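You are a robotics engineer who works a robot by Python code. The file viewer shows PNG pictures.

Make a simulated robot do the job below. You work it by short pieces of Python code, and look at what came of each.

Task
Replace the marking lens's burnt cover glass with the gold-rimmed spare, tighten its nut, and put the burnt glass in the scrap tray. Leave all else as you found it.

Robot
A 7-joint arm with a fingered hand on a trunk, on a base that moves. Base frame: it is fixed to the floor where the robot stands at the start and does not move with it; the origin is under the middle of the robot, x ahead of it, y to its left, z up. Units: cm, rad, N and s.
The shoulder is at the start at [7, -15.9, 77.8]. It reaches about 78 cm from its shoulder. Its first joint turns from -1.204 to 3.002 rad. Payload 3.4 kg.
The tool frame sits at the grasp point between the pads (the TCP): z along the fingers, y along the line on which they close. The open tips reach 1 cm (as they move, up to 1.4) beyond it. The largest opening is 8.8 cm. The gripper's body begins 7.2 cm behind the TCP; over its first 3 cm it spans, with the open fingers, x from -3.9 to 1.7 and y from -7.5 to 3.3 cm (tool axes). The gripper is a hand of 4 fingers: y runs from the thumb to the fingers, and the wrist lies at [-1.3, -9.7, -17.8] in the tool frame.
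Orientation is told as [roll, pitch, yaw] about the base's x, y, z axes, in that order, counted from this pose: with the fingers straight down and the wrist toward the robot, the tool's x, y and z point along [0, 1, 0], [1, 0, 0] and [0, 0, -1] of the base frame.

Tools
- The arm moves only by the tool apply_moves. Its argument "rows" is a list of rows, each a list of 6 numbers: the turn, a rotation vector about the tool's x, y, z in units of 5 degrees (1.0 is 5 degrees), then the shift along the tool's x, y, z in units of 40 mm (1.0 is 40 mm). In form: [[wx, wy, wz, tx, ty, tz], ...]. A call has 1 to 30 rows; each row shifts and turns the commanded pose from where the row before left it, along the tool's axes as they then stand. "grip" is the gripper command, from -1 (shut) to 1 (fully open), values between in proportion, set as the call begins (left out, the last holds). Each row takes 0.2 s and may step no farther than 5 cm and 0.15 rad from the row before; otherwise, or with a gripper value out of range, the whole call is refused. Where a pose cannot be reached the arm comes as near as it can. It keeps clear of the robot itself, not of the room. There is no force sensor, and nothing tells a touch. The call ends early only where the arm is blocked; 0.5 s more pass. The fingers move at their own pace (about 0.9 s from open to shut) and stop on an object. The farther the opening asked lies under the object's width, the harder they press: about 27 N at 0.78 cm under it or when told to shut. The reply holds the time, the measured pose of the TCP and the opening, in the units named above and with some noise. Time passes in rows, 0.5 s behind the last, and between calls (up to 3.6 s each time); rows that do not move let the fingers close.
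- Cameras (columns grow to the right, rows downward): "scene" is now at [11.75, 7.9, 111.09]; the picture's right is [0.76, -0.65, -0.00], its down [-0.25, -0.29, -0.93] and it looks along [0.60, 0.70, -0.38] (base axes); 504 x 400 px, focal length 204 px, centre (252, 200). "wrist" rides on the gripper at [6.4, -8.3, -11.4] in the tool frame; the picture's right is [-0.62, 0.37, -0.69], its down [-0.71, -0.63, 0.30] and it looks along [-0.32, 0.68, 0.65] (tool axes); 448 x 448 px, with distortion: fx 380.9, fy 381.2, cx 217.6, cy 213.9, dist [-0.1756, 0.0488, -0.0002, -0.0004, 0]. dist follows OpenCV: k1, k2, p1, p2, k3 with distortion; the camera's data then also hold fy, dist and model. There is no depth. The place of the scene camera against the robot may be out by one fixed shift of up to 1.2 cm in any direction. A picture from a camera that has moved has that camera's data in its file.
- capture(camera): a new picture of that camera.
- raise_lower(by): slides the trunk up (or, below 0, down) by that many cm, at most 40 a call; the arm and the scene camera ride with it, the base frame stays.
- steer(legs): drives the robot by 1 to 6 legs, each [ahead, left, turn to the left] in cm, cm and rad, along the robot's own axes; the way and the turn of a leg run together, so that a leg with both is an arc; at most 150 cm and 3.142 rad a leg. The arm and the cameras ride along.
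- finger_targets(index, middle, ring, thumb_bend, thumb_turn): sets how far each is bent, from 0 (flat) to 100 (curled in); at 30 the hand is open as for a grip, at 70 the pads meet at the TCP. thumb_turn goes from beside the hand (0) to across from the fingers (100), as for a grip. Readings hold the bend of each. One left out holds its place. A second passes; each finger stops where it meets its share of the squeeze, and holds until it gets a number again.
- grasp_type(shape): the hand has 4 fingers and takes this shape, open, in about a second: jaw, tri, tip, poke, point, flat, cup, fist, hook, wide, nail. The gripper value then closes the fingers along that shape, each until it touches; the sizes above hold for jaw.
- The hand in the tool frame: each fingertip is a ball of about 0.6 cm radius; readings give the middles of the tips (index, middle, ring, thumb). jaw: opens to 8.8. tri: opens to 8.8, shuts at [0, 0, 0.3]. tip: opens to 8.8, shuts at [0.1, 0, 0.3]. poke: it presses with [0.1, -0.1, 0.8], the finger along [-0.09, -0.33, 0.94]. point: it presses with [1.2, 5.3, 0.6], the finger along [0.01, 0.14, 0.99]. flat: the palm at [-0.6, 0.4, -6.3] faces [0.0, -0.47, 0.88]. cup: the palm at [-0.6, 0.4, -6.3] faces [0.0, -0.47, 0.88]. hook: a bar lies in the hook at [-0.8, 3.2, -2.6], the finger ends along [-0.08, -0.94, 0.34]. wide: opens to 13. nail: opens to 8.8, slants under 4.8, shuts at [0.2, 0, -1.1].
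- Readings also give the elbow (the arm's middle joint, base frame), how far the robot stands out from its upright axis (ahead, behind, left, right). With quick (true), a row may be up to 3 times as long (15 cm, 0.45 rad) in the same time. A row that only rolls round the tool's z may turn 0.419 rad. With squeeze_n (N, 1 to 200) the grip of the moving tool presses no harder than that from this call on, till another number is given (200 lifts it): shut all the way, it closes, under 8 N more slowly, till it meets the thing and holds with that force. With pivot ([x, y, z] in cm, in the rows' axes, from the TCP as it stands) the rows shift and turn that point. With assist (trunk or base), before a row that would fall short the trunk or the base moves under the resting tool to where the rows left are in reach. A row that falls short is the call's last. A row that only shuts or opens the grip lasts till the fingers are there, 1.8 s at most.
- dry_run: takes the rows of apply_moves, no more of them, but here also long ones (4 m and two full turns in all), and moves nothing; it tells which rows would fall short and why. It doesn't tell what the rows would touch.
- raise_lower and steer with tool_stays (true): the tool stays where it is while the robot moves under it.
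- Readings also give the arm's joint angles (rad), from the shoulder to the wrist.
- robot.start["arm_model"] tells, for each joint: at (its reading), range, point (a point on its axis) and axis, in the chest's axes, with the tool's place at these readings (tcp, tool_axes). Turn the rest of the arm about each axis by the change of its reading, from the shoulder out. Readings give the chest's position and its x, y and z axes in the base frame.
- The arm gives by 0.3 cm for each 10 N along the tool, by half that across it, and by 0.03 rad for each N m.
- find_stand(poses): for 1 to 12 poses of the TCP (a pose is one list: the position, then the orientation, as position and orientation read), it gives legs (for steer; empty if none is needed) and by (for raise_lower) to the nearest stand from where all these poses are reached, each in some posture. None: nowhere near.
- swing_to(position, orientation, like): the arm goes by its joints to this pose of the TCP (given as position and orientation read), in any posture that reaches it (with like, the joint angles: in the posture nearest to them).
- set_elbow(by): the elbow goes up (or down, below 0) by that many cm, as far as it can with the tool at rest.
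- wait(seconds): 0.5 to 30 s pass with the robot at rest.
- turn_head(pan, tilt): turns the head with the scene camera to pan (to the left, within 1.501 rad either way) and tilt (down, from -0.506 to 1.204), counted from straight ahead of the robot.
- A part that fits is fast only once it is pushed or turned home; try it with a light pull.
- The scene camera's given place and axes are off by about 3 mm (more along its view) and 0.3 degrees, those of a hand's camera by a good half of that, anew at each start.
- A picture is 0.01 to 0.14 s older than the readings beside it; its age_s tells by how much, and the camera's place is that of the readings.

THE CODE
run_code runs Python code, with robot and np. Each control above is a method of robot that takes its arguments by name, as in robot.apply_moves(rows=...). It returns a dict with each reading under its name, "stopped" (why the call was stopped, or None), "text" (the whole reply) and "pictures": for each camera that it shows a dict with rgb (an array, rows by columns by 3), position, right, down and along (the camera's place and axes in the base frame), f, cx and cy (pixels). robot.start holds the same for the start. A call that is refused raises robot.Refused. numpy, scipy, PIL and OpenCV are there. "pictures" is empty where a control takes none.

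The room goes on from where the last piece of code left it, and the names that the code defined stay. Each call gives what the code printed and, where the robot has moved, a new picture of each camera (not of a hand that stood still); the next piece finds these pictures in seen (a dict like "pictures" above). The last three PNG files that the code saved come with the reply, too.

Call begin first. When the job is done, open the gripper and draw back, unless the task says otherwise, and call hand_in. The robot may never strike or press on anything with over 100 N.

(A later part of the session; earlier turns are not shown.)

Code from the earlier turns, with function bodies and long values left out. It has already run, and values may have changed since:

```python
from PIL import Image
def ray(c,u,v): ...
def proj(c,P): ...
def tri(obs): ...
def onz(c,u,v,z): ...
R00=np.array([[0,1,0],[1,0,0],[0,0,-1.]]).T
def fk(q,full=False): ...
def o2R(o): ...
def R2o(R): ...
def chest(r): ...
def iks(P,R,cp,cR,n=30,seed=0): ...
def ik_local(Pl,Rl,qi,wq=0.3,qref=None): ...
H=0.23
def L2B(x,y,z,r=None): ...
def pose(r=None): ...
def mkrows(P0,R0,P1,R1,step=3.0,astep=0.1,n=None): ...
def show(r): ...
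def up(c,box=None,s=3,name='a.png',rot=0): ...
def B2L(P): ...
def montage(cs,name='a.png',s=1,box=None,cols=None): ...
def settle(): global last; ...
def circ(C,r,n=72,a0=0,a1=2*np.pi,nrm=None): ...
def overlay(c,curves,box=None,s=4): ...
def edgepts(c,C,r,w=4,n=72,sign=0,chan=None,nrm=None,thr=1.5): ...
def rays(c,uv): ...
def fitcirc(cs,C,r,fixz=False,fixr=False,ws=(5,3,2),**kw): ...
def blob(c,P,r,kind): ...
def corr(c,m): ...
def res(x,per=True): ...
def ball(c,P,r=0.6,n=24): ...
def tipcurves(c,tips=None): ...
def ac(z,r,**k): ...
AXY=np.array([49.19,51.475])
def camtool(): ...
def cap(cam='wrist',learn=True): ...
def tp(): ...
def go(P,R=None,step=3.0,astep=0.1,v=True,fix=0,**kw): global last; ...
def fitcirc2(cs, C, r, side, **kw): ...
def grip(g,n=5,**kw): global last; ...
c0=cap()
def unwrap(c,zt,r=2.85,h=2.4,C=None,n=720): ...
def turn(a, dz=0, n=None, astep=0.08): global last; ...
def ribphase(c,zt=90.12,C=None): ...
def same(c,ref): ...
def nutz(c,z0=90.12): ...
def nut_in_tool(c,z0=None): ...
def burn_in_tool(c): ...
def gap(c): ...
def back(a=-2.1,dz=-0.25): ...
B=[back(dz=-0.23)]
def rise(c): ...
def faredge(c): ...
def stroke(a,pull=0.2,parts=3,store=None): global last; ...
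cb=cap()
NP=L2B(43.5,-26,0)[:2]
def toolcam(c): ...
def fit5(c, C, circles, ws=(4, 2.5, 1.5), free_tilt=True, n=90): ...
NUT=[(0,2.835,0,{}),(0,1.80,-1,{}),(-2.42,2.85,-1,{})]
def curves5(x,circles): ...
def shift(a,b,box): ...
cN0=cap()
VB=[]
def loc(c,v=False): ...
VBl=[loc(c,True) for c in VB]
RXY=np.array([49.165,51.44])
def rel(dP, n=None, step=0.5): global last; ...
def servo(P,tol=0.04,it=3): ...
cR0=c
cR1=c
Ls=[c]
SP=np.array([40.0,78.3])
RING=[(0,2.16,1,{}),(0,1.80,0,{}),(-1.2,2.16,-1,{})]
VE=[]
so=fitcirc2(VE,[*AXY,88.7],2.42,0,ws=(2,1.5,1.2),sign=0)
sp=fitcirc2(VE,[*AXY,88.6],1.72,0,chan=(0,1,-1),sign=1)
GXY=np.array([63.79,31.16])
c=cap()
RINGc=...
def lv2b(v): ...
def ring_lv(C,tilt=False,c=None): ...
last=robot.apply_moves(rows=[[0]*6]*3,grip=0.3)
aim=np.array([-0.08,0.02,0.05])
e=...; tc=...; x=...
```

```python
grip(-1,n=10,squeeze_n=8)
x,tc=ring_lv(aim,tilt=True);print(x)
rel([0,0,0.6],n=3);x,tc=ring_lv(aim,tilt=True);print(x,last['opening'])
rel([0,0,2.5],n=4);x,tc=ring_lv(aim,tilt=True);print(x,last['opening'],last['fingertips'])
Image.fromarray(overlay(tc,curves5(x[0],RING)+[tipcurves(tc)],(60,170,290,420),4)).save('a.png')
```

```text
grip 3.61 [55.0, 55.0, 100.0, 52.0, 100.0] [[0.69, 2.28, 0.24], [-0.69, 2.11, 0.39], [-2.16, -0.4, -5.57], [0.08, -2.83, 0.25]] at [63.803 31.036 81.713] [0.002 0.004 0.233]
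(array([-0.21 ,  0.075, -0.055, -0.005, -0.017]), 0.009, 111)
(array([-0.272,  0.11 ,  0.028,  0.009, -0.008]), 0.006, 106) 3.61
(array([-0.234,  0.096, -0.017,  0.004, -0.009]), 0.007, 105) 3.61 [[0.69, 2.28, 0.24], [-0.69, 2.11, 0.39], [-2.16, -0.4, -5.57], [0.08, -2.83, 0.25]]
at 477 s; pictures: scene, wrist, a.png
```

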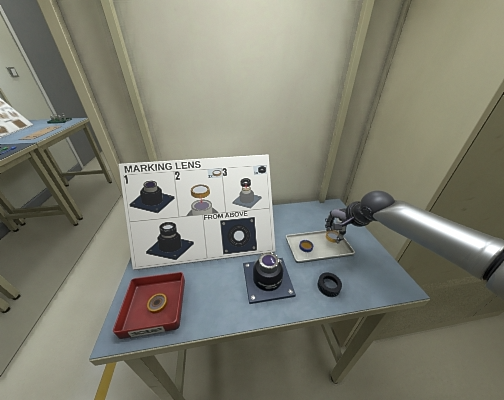

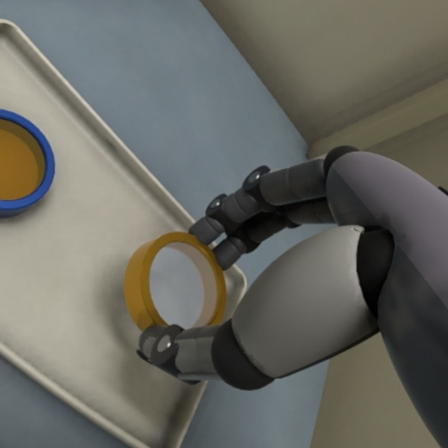

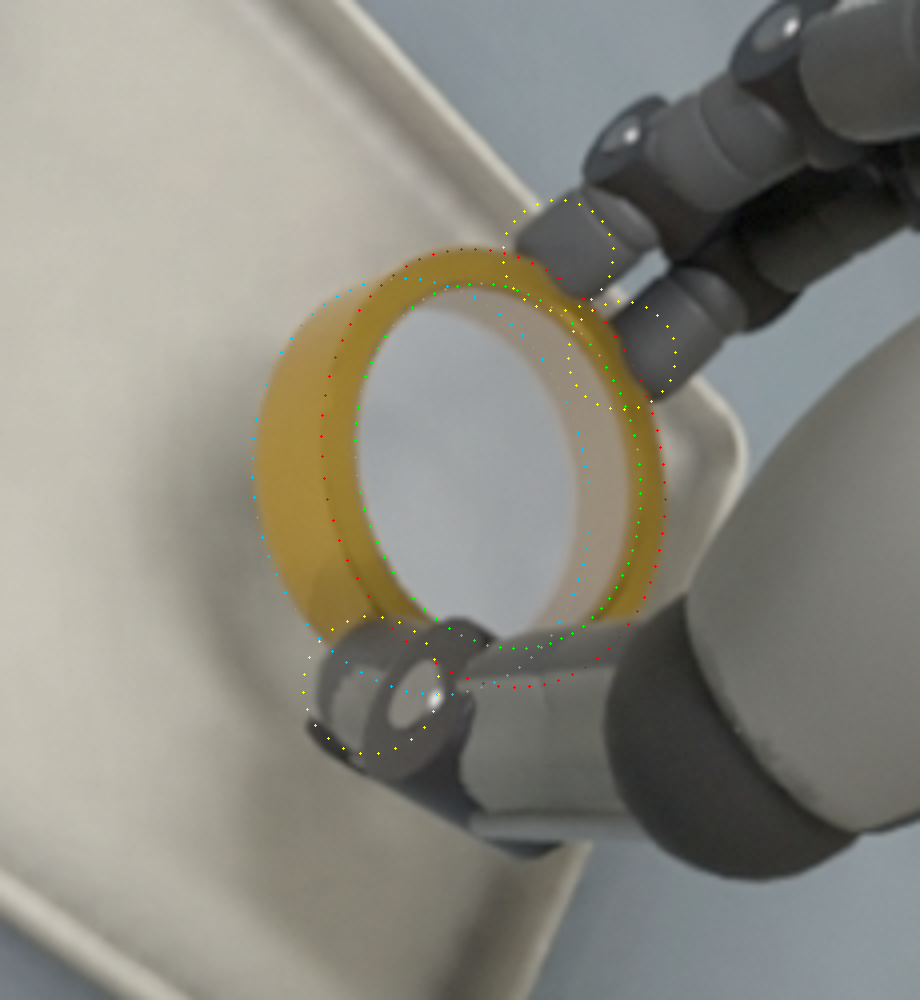

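```python
SEAT=np.array([49.185,51.46])
print('bias check, old glass seated:',fit5(cR0,[*RXY,89.66],RINGc,free_tilt=False),fit5(cR0,[*RXY,89.66],RINGc))
for c in VBl:print(fit5(c,[*RXY,89.66],RINGc,free_tilt=False))
go([*GXY,96],[0,0,H],step=2)
go([*SEAT,96],[0,0,H+0.3],step=2)
rt=np.array([-0.24,0.10,0.0])
off=o2R([0,0,H+0.3])@R00.T@rt
go(np.array([*SEAT,91.2])-off,[0,0,H+0.3],step=1.5)
def ringw(z,tilt=False):
    c=loc(cap());P,R=c['tcp'];x=fit5(c,P+R@R00.T@rt,RINGc,free_tilt=tilt);return c,x
c,x=ringw(0);print(x,c['tcp'][0],R2o(c['tcp'][1]));print(ringw(0,True)[1])
rel(np.array([*SEAT,90.55])-x[0][:3])
c,x=ringw(0);print(x,c['tcp'][0],R2o(c['tcp'][1]));print(ringw(0,True)[1])
def view(c,x,name='a.png'):
    Image.fromarray(overlay(c,curves5(x[0],RING)+[circ([*SEAT,88.74],2.41),circ([*SEAT,88.74],2.25)],(85,205,245,365),6)).save(name)
view(c,x)
```

```text
bias check, old glass seated: (array([49.126, 51.394, 89.69 , -0.   , -0.   ]), 0.007, 154) (array([49.137, 51.394, 89.676, -0.002, -0.003]), 0.007, 154)
(array([49.142, 51.424, 89.662, -0.   , -0.   ]), 0.009, 166)
(array([49.156, 51.465, 89.714, -0.   , -0.   ]), 0.008, 156)
(array([49.165, 51.434, 89.662,  0.   , -0.   ]), 0.007, 154)
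at [63.362 31.058 95.859] [-0.005 -0.004  0.233] err [-0.428 -0.102 -0.141] open 3.61 q [2.332, 1.103, 0.988, 1.457, -1.459, -1.098, 0.307]
at [49.625 51.483 96.017] [-0.001  0.004  0.53 ] err [0.44  0.023 0.017] open 3.6 q [2.419, 0.934, 1.077, 2.019, -1.484, -1.082, 0.77]
at [49.285 51.571 91.311] [-0.003 -0.002  0.528] err [-0.158  0.076  0.111] open 3.67 q [2.372, 0.948, 0.997, 2.108, -1.628, -0.988, 0.876]
(array([48.914, 51.592, 91.503, -0.   , -0.   ]), 0.027, 135) [49.262 51.661 91.4  ] [-0.003 -0.003  0.529]
(array([48.993, 51.605, 91.39 , -0.043, -0.025]), 0.011, 138)
(array([49.251, 51.485, 90.489, -0.   , -0.   ]), 0.009, 139) [49.513 51.552 90.438] [-0.002 -0.002  0.529]
(array([49.313, 51.485, 90.41 , -0.023, -0.005]), 0.008, 138)
at 487 s; pictures: scene, wrist, a.png
```

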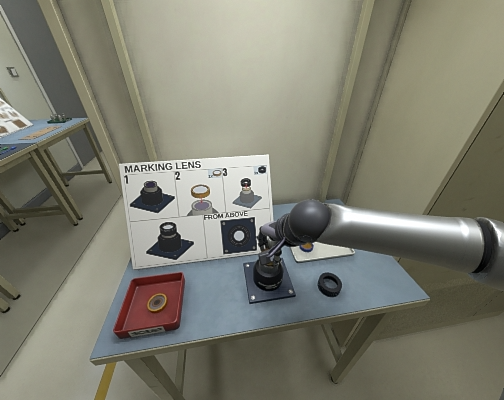

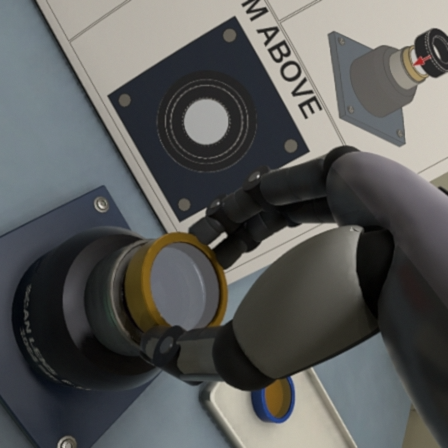

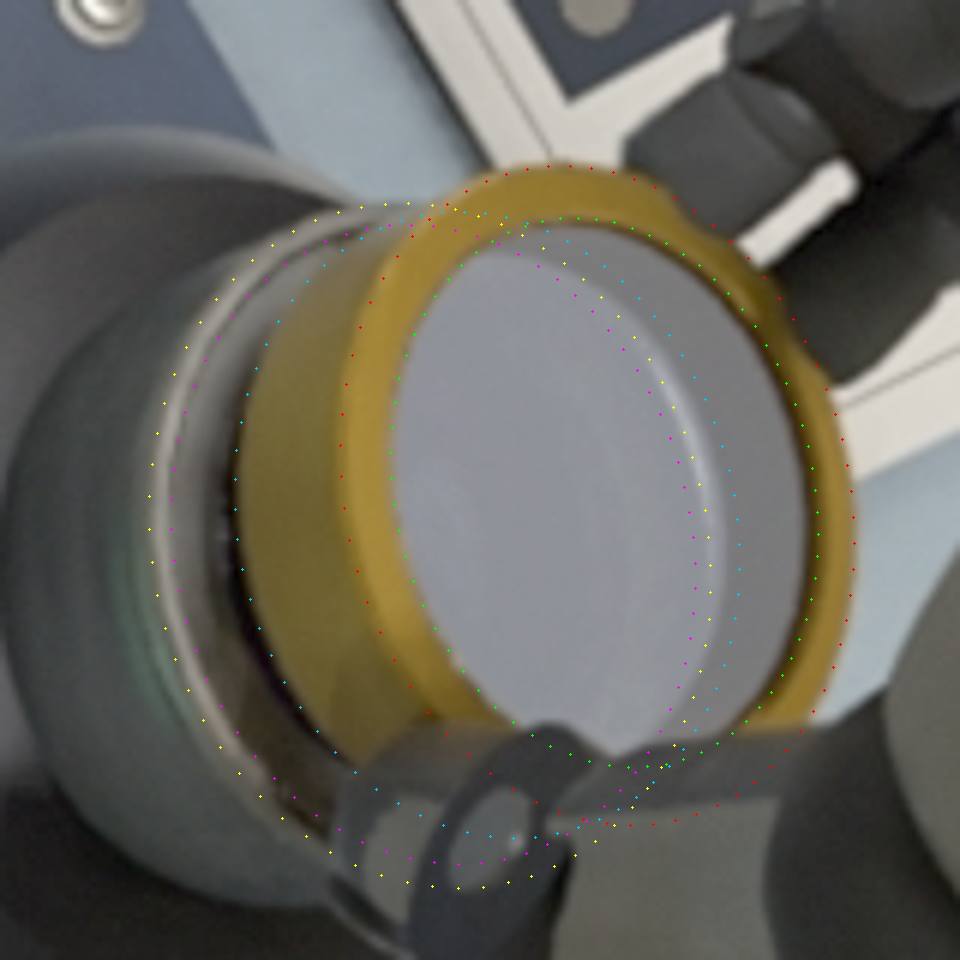

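```python
def est():
    c,x=ringw(0);P,R=c['tcp'];y=P+R@R00.T@rt
    print('fit',x[0][:3],'byhand',y,'off',((x[0][:3]+y)/2)[:2]-SEAT);return c,x,(x[0][:3]+y)/2
rel([-0.07,-0.035,-0.4],n=3);c,x,y=est()
for i in range(4):
    e=np.array([*SEAT,90.06])-y
    if np.linalg.norm(e[:2])<0.035:break
    e[2]=np.clip(e[2],-0.05,0.1)
    rel(e*0.9,n=2);c,x,y=est()
view(c,x)
```

```text
fit [49.11  51.468 90.139] byhand [49.168 51.445 90.081] off [-0.046 -0.004]
fit [49.178 51.501 90.067] byhand [49.236 51.476 90.005] off [0.022 0.028]
fit [49.224 51.454 90.051] byhand [49.234 51.476 90.006] off [0.044 0.005]
fit [49.161 51.366 90.077] byhand [49.207 51.376 90.016] off [-0.001 -0.089]
fit [49.123 51.382 90.099] byhand [49.167 51.39  90.042] off [-0.04  -0.074]
at 493 s; pictures: scene, wrist, a.png
```

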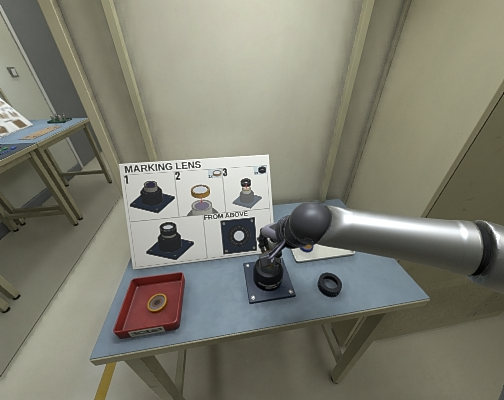

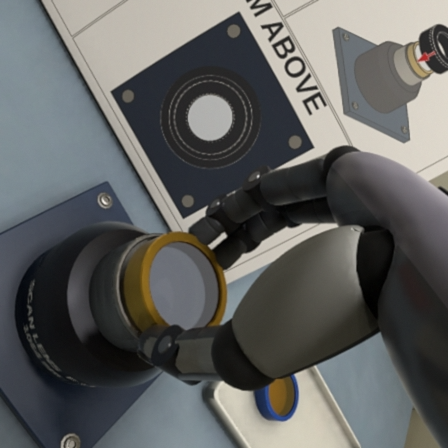

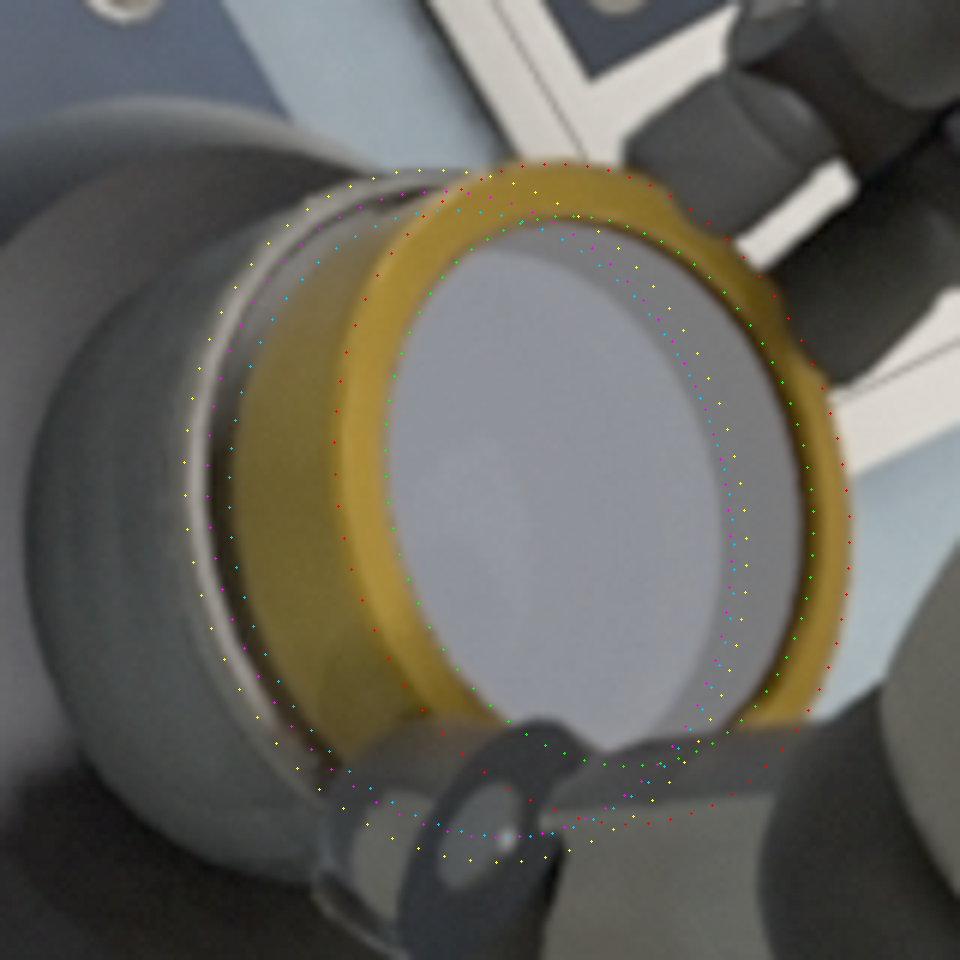

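```python
rel([0.015,0.03,-0.15],n=2);c,x,y=est()
for i in range(3):
    rel([0,0,-0.14],n=2);c,x,y=est()
print(ringw(0,True)[1],last['opening'],last['fingertips'])
view(c,x)
montage([cR1,c],s=5,box=(85,205,245,365),name='b.png')
```

```text
fit [49.11 51.41 90.07] byhand [49.223 51.407 89.967] off [-0.018 -0.051]
fit [49.116 51.442 89.907] byhand [49.203 51.459 89.803] off [-0.025 -0.01 ]
fit [49.162 51.4   89.688] byhand [49.193 51.455 89.614] off [-0.007 -0.033]
fit [49.203 51.412 89.649] byhand [49.204 51.478 89.584] off [ 0.019 -0.015]
(array([49.299, 51.418, 89.534, -0.023, -0.009]), 0.014, 142) 3.66 [[0.69, 2.28, 0.24], [-0.85, 2.18, 0.33], [-2.16, -0.4, -5.57], [0.04, -2.78, 0.22]]
at 497 s; pictures: scene, wrist, a.png, b.png
```

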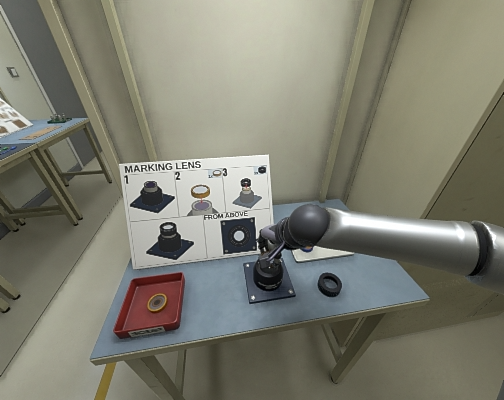

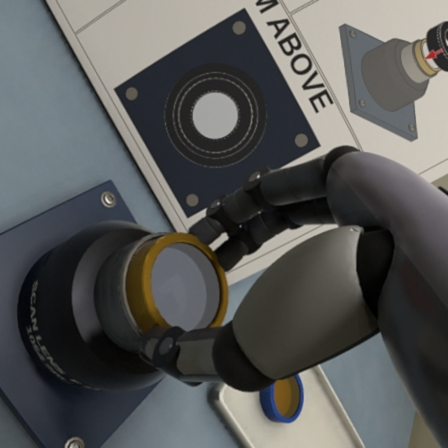

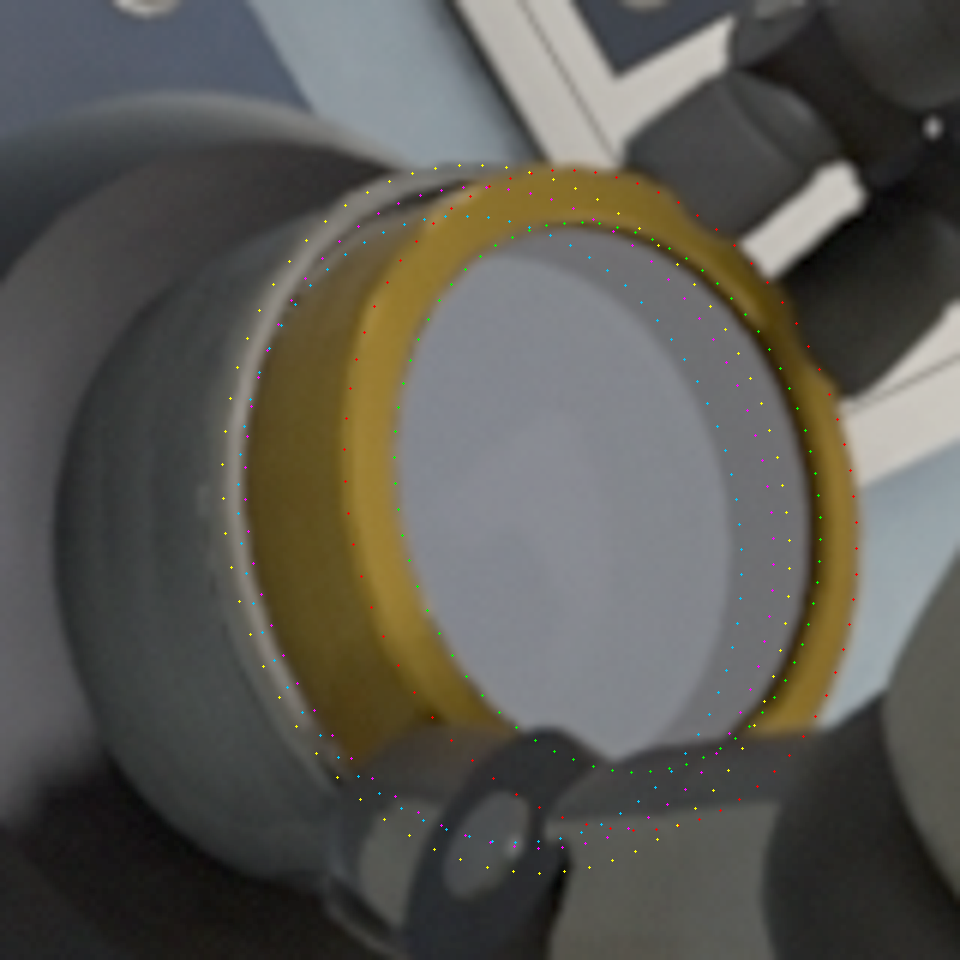

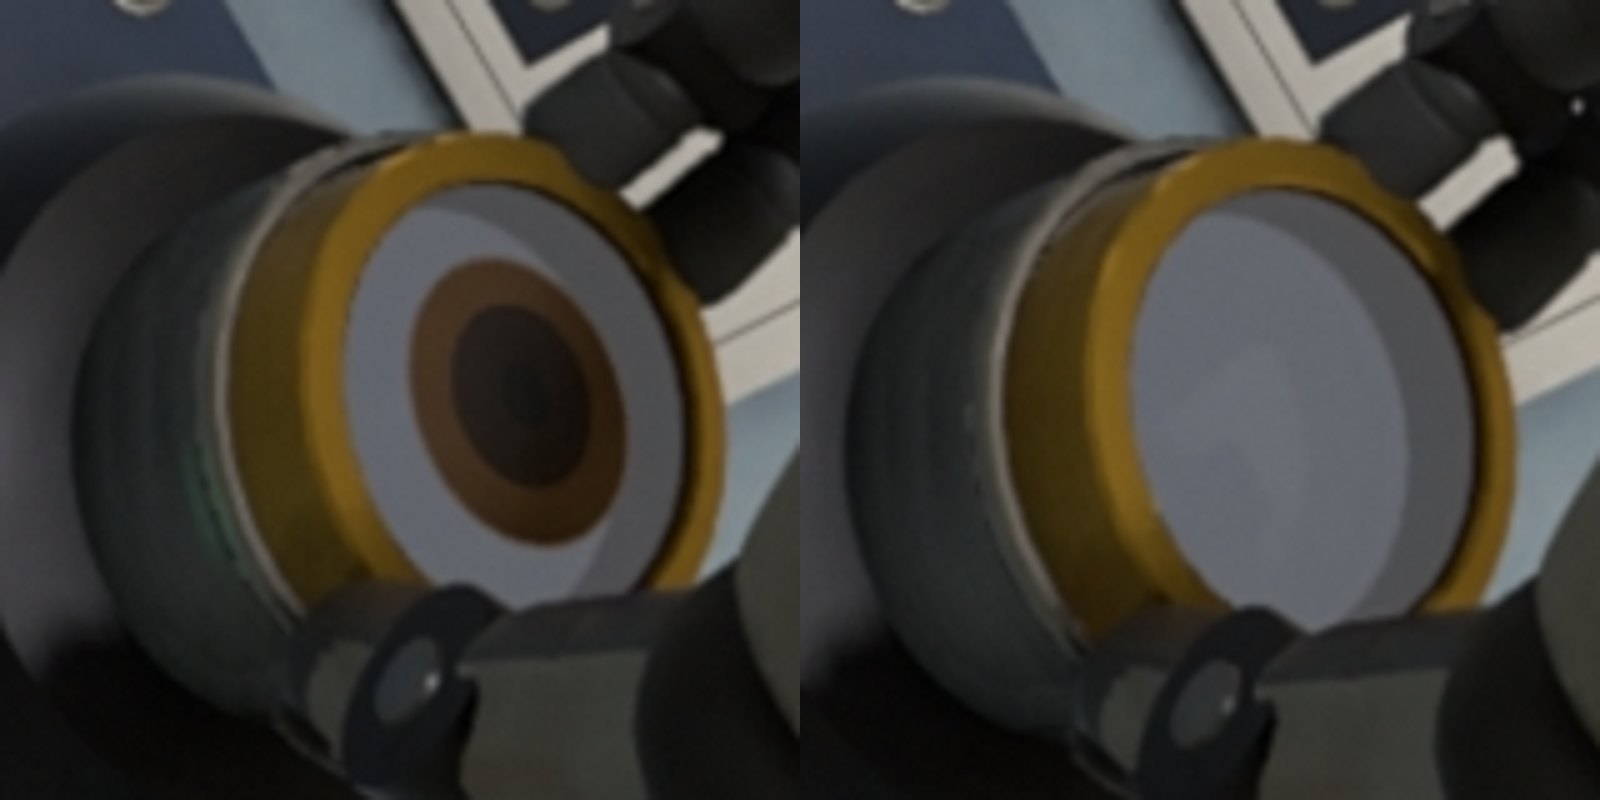

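```python
grip(0.45,n=6)
c=loc(cap());print(fit5(c,[*SEAT,89.66],RINGc))
rel([0,0,4.4],n=5)
last=robot.apply_moves(rows=[[0]*6]*2,grip=0.9)
VN=[]
for a in [0,-0.9,0.9]:
    go([*AXY,94],[0,0,H+a]);c=loc(cap());VN.append(c);print(fit5(c,[*SEAT,89.66],RINGc))
print(fitcirc2(VN,[*AXY,89.7],2.15,1,chan=(1,0,-1),sign=-1),fitcirc2(VN,[*AXY,89.7],1.8,0,chan=(1,0,-1),sign=1))
montage(VB+VN,s=3,box=(20,220,220,400),cols=3)
```

```text
grip 6.41 [41.0, 41.0, 95.0, 40.0, 99.0] [[0.76, 3.81, 0.31], [-0.75, 3.82, 0.37], [-2.06, -0.61, -4.72], [-0.13, -3.87, 0.28]] at [49.435 51.507 89.523] [-0.004 -0.003  0.529]
(array([49.171, 51.437, 89.643,  0.   , -0.008]), 0.007, 156)
at [49.314 51.547 94.038] [ 0.001 -0.001  0.228] err [0.124 0.072 0.038] open 8.18 q [2.436, 0.859, 1.019, 2.093, -1.639, -1.168, 1.21]
(array([49.193, 51.456, 89.622, -0.002, -0.007]), 0.011, 164)
at [49.158 51.436 94.021] [-0.004  0.    -0.669] err [-0.032 -0.039  0.021] open 8.18 q [2.443, 0.503, 0.97, 1.901, -1.466, -1.574, 2.04]
(array([49.152, 51.488, 89.695, -0.002, -0.007]), 0.006, 156)
at [49.064 51.54  94.12 ] [ 0.001 -0.     1.129] err [-0.126  0.065  0.12 ] open 8.18 q [2.238, 1.019, 1.171, 1.911, -1.147, -0.99, -0.08]
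(array([49.233, 51.49 , 89.566,  0.003, -0.011]), 0.011, 164)
(array([49.173, 51.465, 89.666,  2.169]), 0.005, 120) (array([49.171, 51.464, 89.646,  1.796]), 0.005, 220)
at 512 s; pictures: scene, wrist, a.png
```

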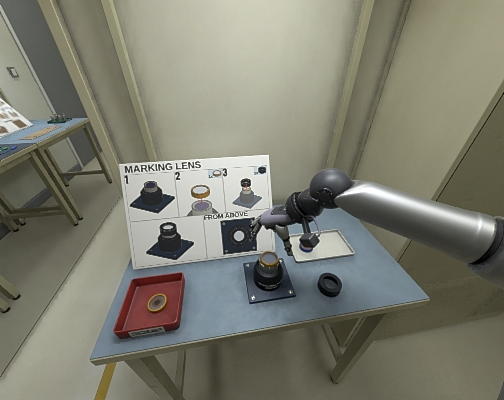

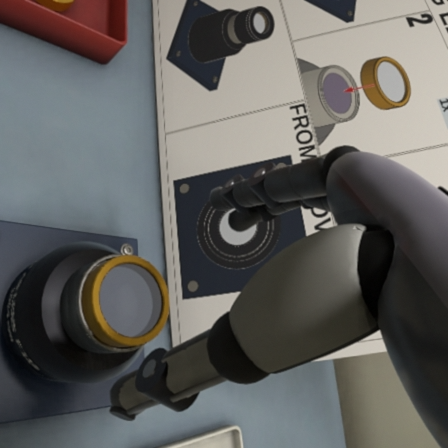

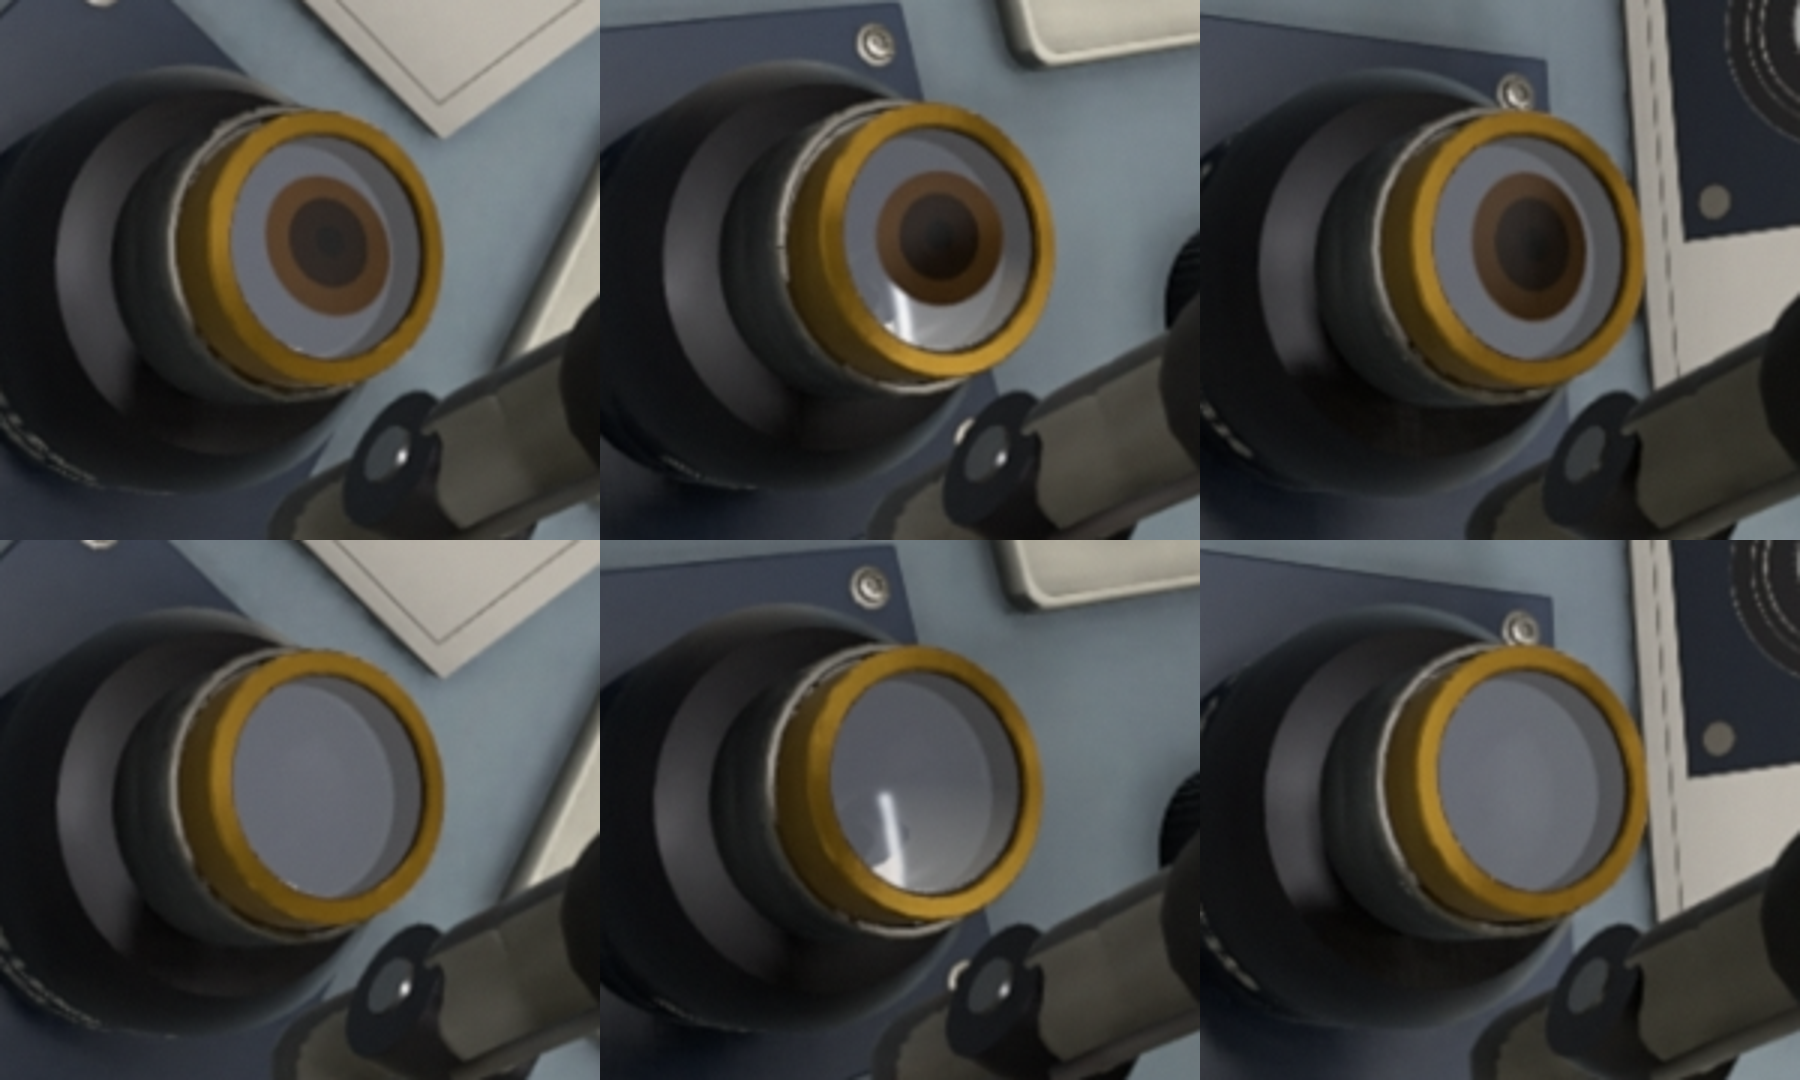

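```python
go([*AXY,97],[0,0,H+0.6])
go([*NP,97],[0,0,H+0.3])
go([NP[0]-0.2,NP[1],85],[0,0,H+0.3],step=2)
def nut_lv(C,tilt=False,ws=(7,4,2.5,1.5)):
    c=cap();tc=toolcam(c);x=fit5(tc,C,NUT,free_tilt=tilt,ws=ws);return x,tc
x,tc=nut_lv([0,0,-2.45]);print(x)
aimN=np.array([-0.03,0.03,0.9])
e=x[0][:3]-aimN
rel(lv2b([e[0],e[1],e[2]+0.8]),step=0.7)
x,tc=nut_lv(aimN-[0,0,0.8]);print(x)
for i in range(3):
    e=x[0][:3]-aimN
    if np.linalg.norm(e)<0.07:break
    rel(lv2b(e),step=0.3);x,tc=nut_lv(aimN);print(x)
print(tp()[0],last['opening'],last['fingertips'])
Image.fromarray(overlay(tc,curves5(x[0],NUT)+[tipcurves(tc)],(60,170,290,420),4)).save('a.png')
```

```text
at [49.414 51.323 96.888] [-0.001 -0.006  0.832] err [ 0.224 -0.152 -0.112] open 8.18 q [2.382, 0.986, 1.112, 1.958, -1.293, -1.016, 0.333]
at [48.806 35.417 97.054] [0.004 0.002 0.529] err [-0.006  0.205  0.054] open 8.18 q [2.564, 1.454, 1.054, 2.051, -1.447, -1.325, 0.316]
at [48.488 35.179 84.978] [0.003 0.003 0.529] err [-0.124 -0.033 -0.022] open 8.18 q [2.403, 1.625, 0.876, 2.204, -1.719, -1.091, 0.333]
(array([-0.04 ,  0.094, -2.38 , -0.   , -0.   ]), 0.017, 151)
(array([ 0.027,  0.105,  0.116, -0.   , -0.   ]), 0.014, 114)
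(array([-0.091,  0.024,  0.842, -0.   , -0.   ]), 0.016, 106)
(array([ 0.003,  0.038,  0.911, -0.   , -0.   ]), 0.015, 101)
[48.456 35.22  81.579] 8.18 [[0.82, 4.69, 0.24], [-0.65, 4.77, 0.42], [-2.06, -0.61, -4.72], [-0.02, -4.82, 0.18]]
at 523 s; pictures: scene, wrist, a.png
```

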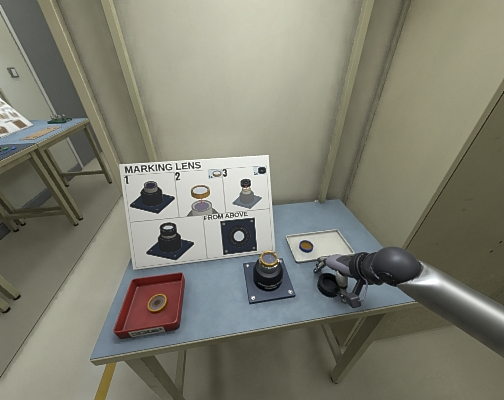

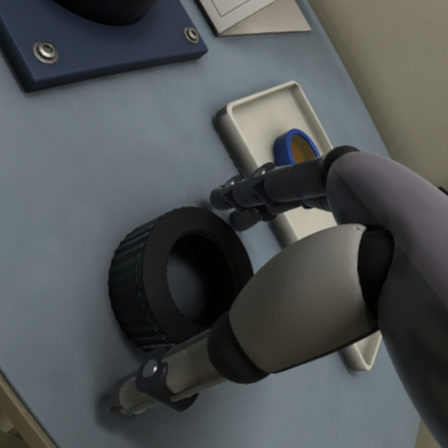

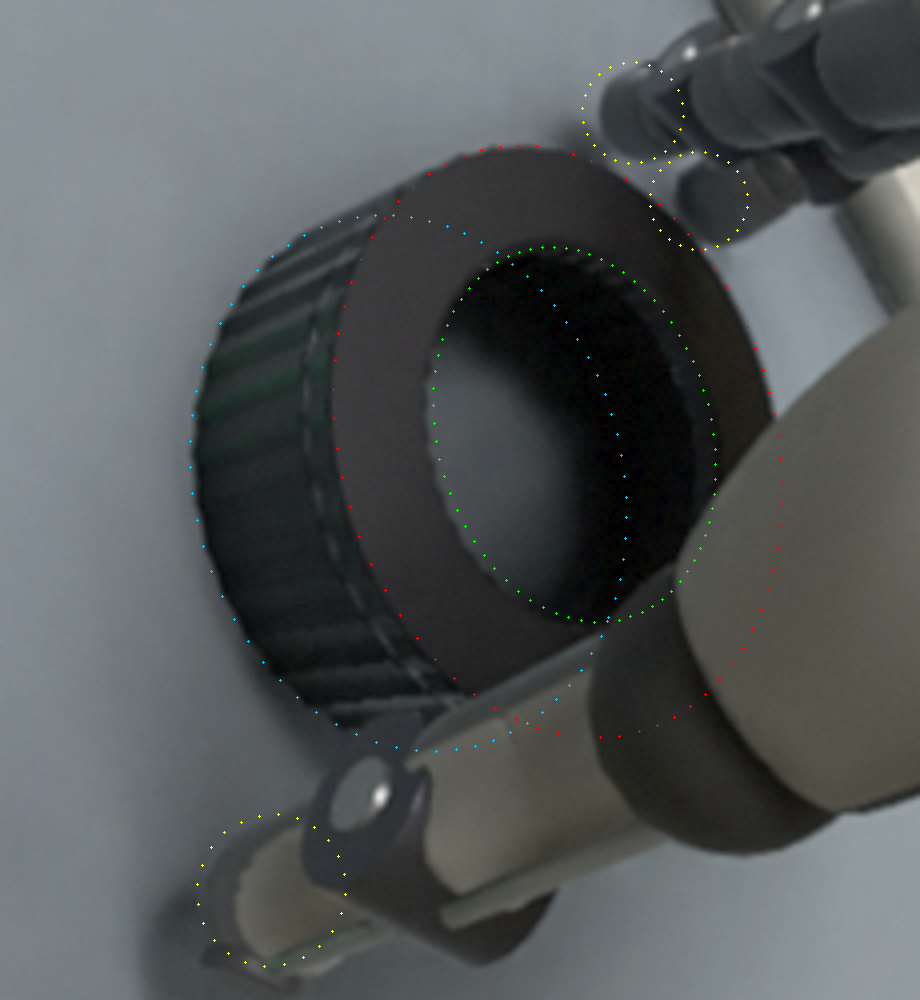

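```python
grip(-1,n=9,squeeze_n=15)
rel([0,0,3],n=5)
for i in range(2):
    x,tc=nut_lv([-0.15,0.05,0.9],tilt=True,ws=(4,2.5,1.5));print(x)
x2,_=nut_lv([-0.15,0.05,0.9],ws=(4,2.5,1.5));print(x2,last['opening'],last['fingertips'])
Image.fromarray(overlay(tc,curves5(x[0],NUT)+[tipcurves(tc)],(70,180,290,400),5)).save('a.png')
```

```text
grip 4.97 [49.0, 50.0, 100.0, 46.0, 100.0] [[0.82, 2.76, 0.3], [-0.66, 2.81, 0.25], [-2.1, -0.46, -5.58], [-0.06, -3.41, 0.31]] at [48.467 35.223 81.569] [0.003 0.004 0.529]
(array([-0.227,  0.053,  0.827, -0.009, -0.022]), 0.017, 117)
(array([-0.225,  0.053,  0.827, -0.008, -0.023]), 0.018, 117)
(array([-0.268,  0.078,  0.921, -0.   , -0.   ]), 0.024, 100) 5.09 [[0.82, 2.76, 0.3], [-0.66, 2.81, 0.25], [-2.1, -0.46, -5.58], [-0.06, -3.41, 0.31]]
at 528 s; pictures: scene, wrist, a.png
```

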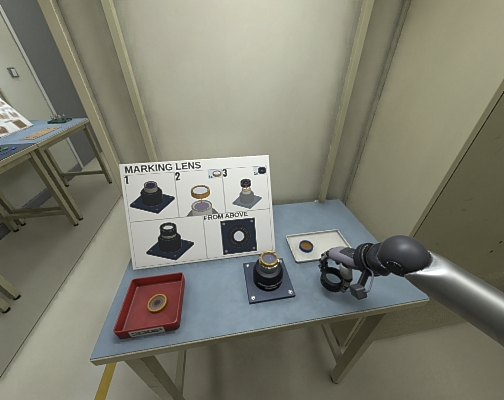

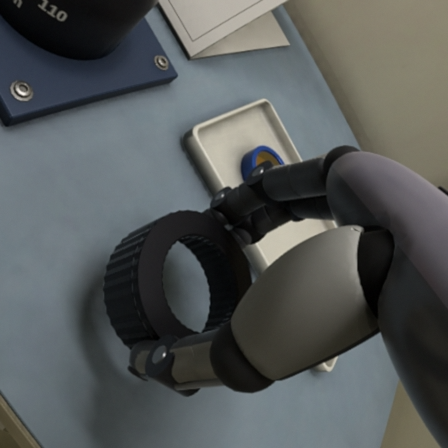

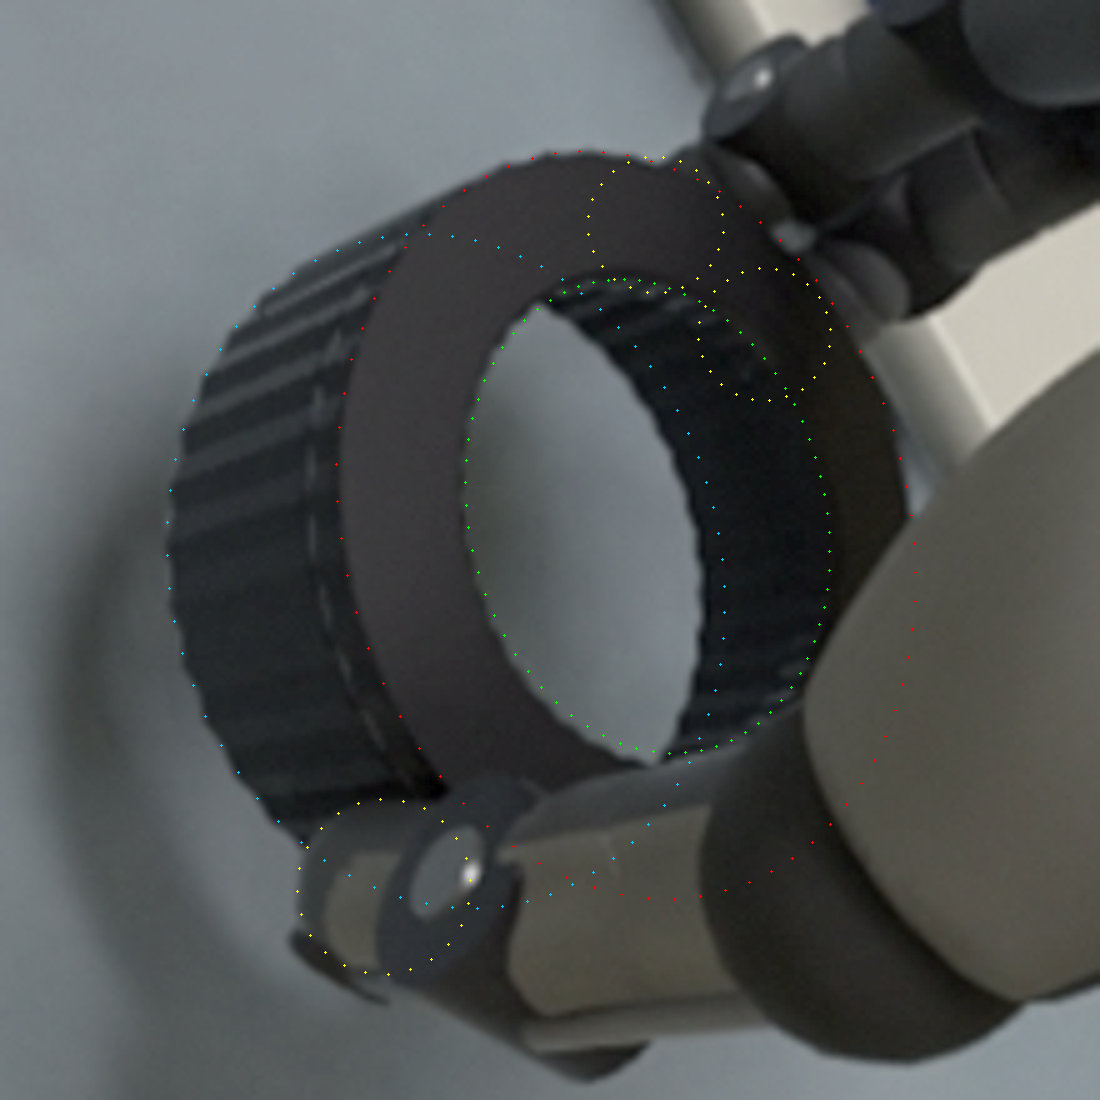

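```python
NUT=[(0,2.82,0,{}),(0,1.84,-1,{}),(-2.42,2.85,-1,{})]
for nm,c_ in [('table',cN0),('c0',c0),('B0',B[0]),('B3',B[3]),('B5',B[5]),('held before',Ls[-1] if False else cb)]:
    t_=toolcam(c_);print(nm,fit5(t_,[-0.1,0.05,0.95 if nm!='table' else 1.2],NUT,ws=(6,4,2.5,1.5)),fit5(t_,[-0.1,0.05,0.95 if nm!='table' else 1.2],NUT,ws=(6,4,2.5,1.5),free_tilt=False)[0][:3])
x,tc=nut_lv([-0.2,0.05,0.9],tilt=True,ws=(4,2.5,1.5));print('now',x,nut_lv([-0.2,0.05,0.9],ws=(4,2.5,1.5))[0])
go([*NP,96],[0,0,H+0.3],step=2)
YS=H+1.2
go([*AXY,96],[0,0,YS],step=2,astep=0.07)
x,tc=nut_lv([-0.2,0.05,0.9],tilt=True,ws=(4,2.5,1.5));print('now',x,nut_lv([-0.2,0.05,0.9],ws=(4,2.5,1.5))[0])
```

```text
table (array([-0.347,  0.153,  1.253, -0.002, -0.022]), 0.01, 123) [-0.495  0.232  1.444]
c0 (array([ 0.019,  0.045,  0.824, -0.001, -0.014]), 0.01, 123) [-0.048  0.087  0.918]
B0 (array([ 0.004,  0.031,  0.952,  0.002, -0.015]), 0.011, 119) [-0.062  0.07   1.044]
B3 (array([-0.028,  0.05 ,  0.949,  0.   , -0.014]), 0.012, 119) [-0.081  0.084  1.029]
B5 (array([-0.038,  0.062,  0.987,  0.001, -0.017]), 0.009, 115) [-0.12   0.107  1.1  ]
held before (array([-0.318,  0.233,  1.085, -0.03 , -0.006]), 0.012, 107) [-0.316  0.25   1.046]
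now (array([-0.261,  0.052,  0.87 ,  0.001, -0.026]), 0.01, 121) (array([-0.403,  0.138,  1.066, -0.   , -0.   ]), 0.008, 95)
at [48.916 35.148 95.998] [-0.009 -0.001  0.536] err [ 0.104 -0.063 -0.002] open 4.93 q [2.566, 1.478, 1.026, 2.068, -1.475, -1.304, 0.298]
at [49.342 51.621 95.85 ] [ 0.004 -0.     1.429] err [ 0.152  0.146 -0.15 ] open 4.91 q [2.229, 0.955, 1.18, 1.752, -0.876, -1.093, -0.518]
now (array([-0.232,  0.032,  0.843,  0.009, -0.03 ]), 0.012, 117) (array([-0.258,  0.079,  0.936, -0.   , -0.   ]), 0.016, 105)
at 534 s; pictures: scene, wrist
```

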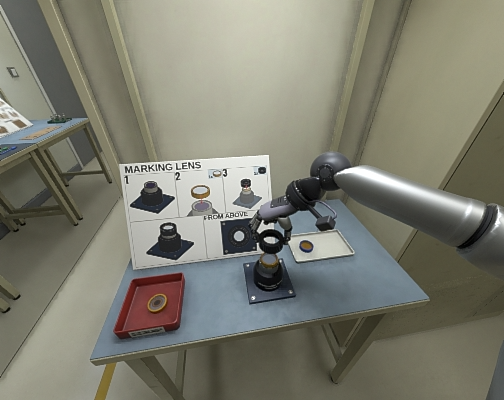

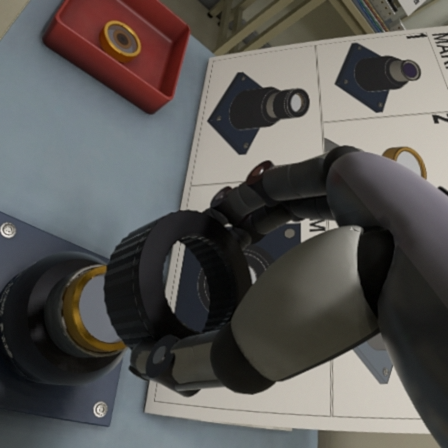

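```python
nt=np.array([-0.235,0.06,0.9])
def nest(v=True):
    c=loc(cap(),v);P,R=c['tcp'];y=P+R@R00.T@nt
    print('nut top',y,'off',y[:2]-SEAT,R2o(R));return c,y
c,y=nest()
rel(np.array([*SEAT,92.8])-y,step=0.7);c,y=nest()
rel(np.array([*SEAT,92.3])-y,n=2);c,y=nest()
rel(np.array([*SEAT,91.45])-y,n=4);c,y=nest()
def viewn(c,y,name='a.png'):
    Image.fromarray(overlay(c,[circ(y,2.82),circ(y-[0,0,2.42],2.85),circ([*SEAT,88.74],2.41),circ([*SEAT,89.66],2.16)],(50,185,270,385),5)).save(name)
viewn(c,y)
```

```text
['sBR', 'd4'] [-0.027 -0.097 -0.133  0.001 -0.     0.   ] 0.14453289657178914
nut top [49.114 51.38  96.849] off [-0.071 -0.08 ] [ 0.005 -0.001  1.429]
['sFL', 'sBR'] [ 0.017  0.006  0.018 -0.     0.     0.   ] 0.07871598793392566
nut top [49.167 51.441 92.899] off [-0.018 -0.019] [ 0.004 -0.001  1.428]
['sFL', 'sBR'] [ 0.024 -0.045  0.081  0.001  0.    -0.   ] 0.08707740201481329
nut top [49.22  51.504 92.24 ] off [0.035 0.044] [0.003 0.001 1.426]
['sFL', 'sBR'] [ 0.001  0.077  0.01  -0.     0.     0.   ] 0.040591723305034584
nut top [49.145 51.345 91.511] off [-0.04  -0.115] [0.005 0.001 1.427]
at 539 s; pictures: scene, wrist, a.png
```

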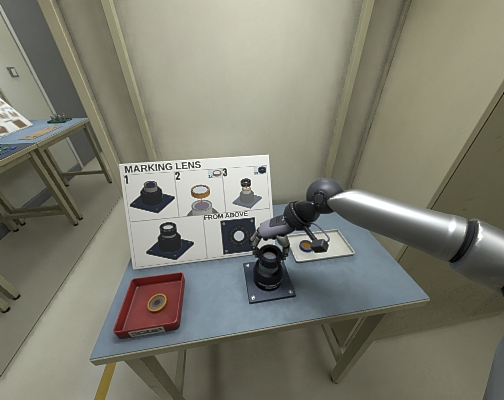

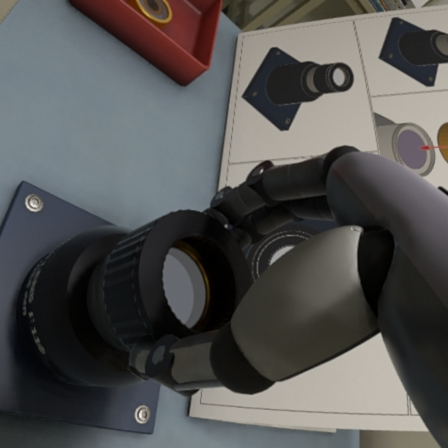

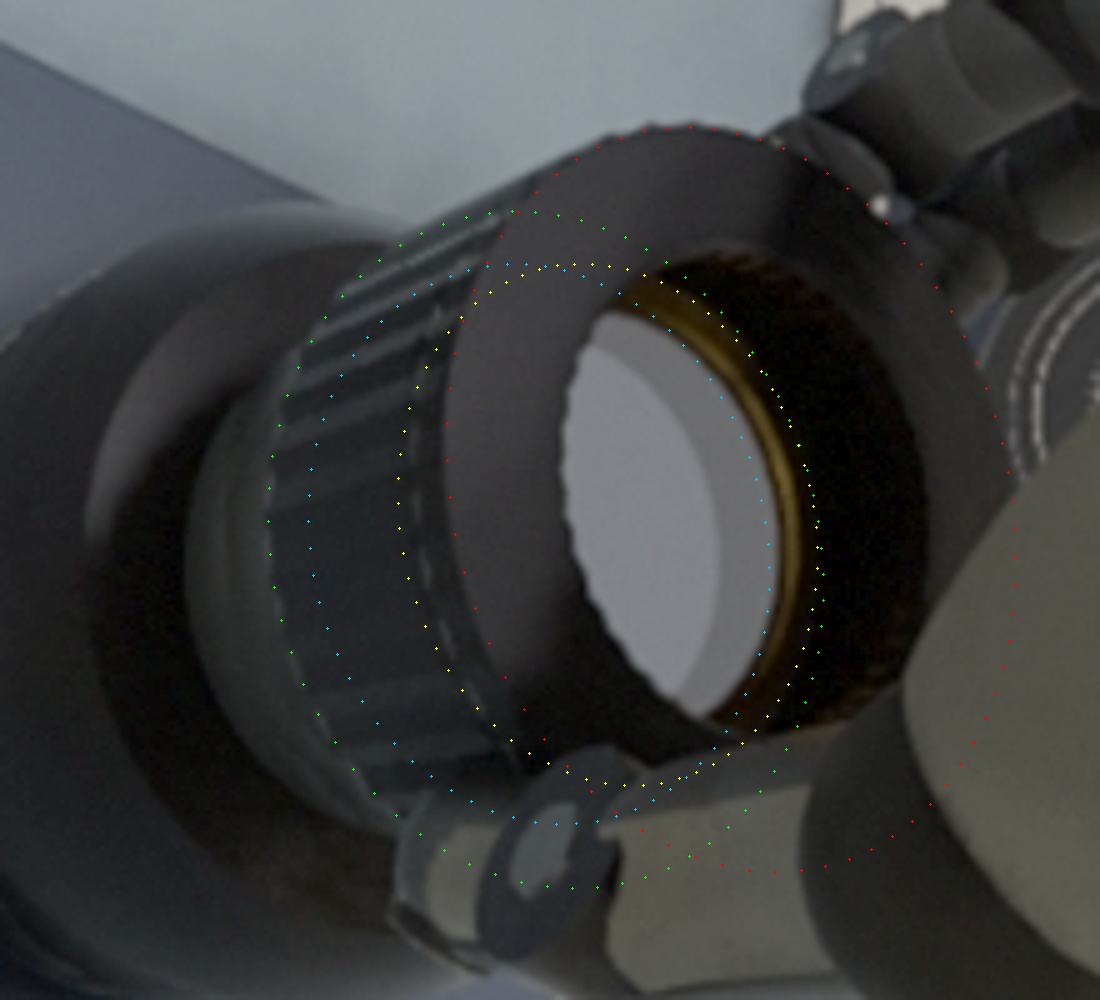

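```python
rel([0.03,0.09,-0.15],n=2);c,y=nest(False)
for i in range(7):
    e=SEAT-y[:2];e=np.clip(e*0.5,-0.05,0.05)
    rel([*e,-0.16],n=2);z0=y[2];c,y=nest(False)
    if y[2]<90.5:break
print(last['opening'],last['fingertips'])
viewn(c,y)
```

```text
nut top [49.173 51.476 91.34 ] off [-0.012  0.016] [ 0.005 -0.     1.426]
nut top [49.216 51.518 91.164] off [0.031 0.058] [ 0.003 -0.     1.427]
nut top [49.184 51.524 91.069] off [-0.001  0.064] [ 0.003 -0.002  1.428]
nut top [49.167 51.494 90.839] off [-0.018  0.034] [ 0.004 -0.001  1.426]
nut top [49.211 51.481 90.741] off [0.026 0.021] [ 0.002 -0.     1.427]
nut top [49.2   51.462 90.468] off [0.015 0.002] [0.004 0.    1.427]
5.04 [[0.72, 2.9, 0.23], [-0.7, 3.02, 0.3], [-2.1, -0.46, -5.58], [0.02, -3.36, 0.23]]
at 547 s; pictures: scene, wrist, a.png
```

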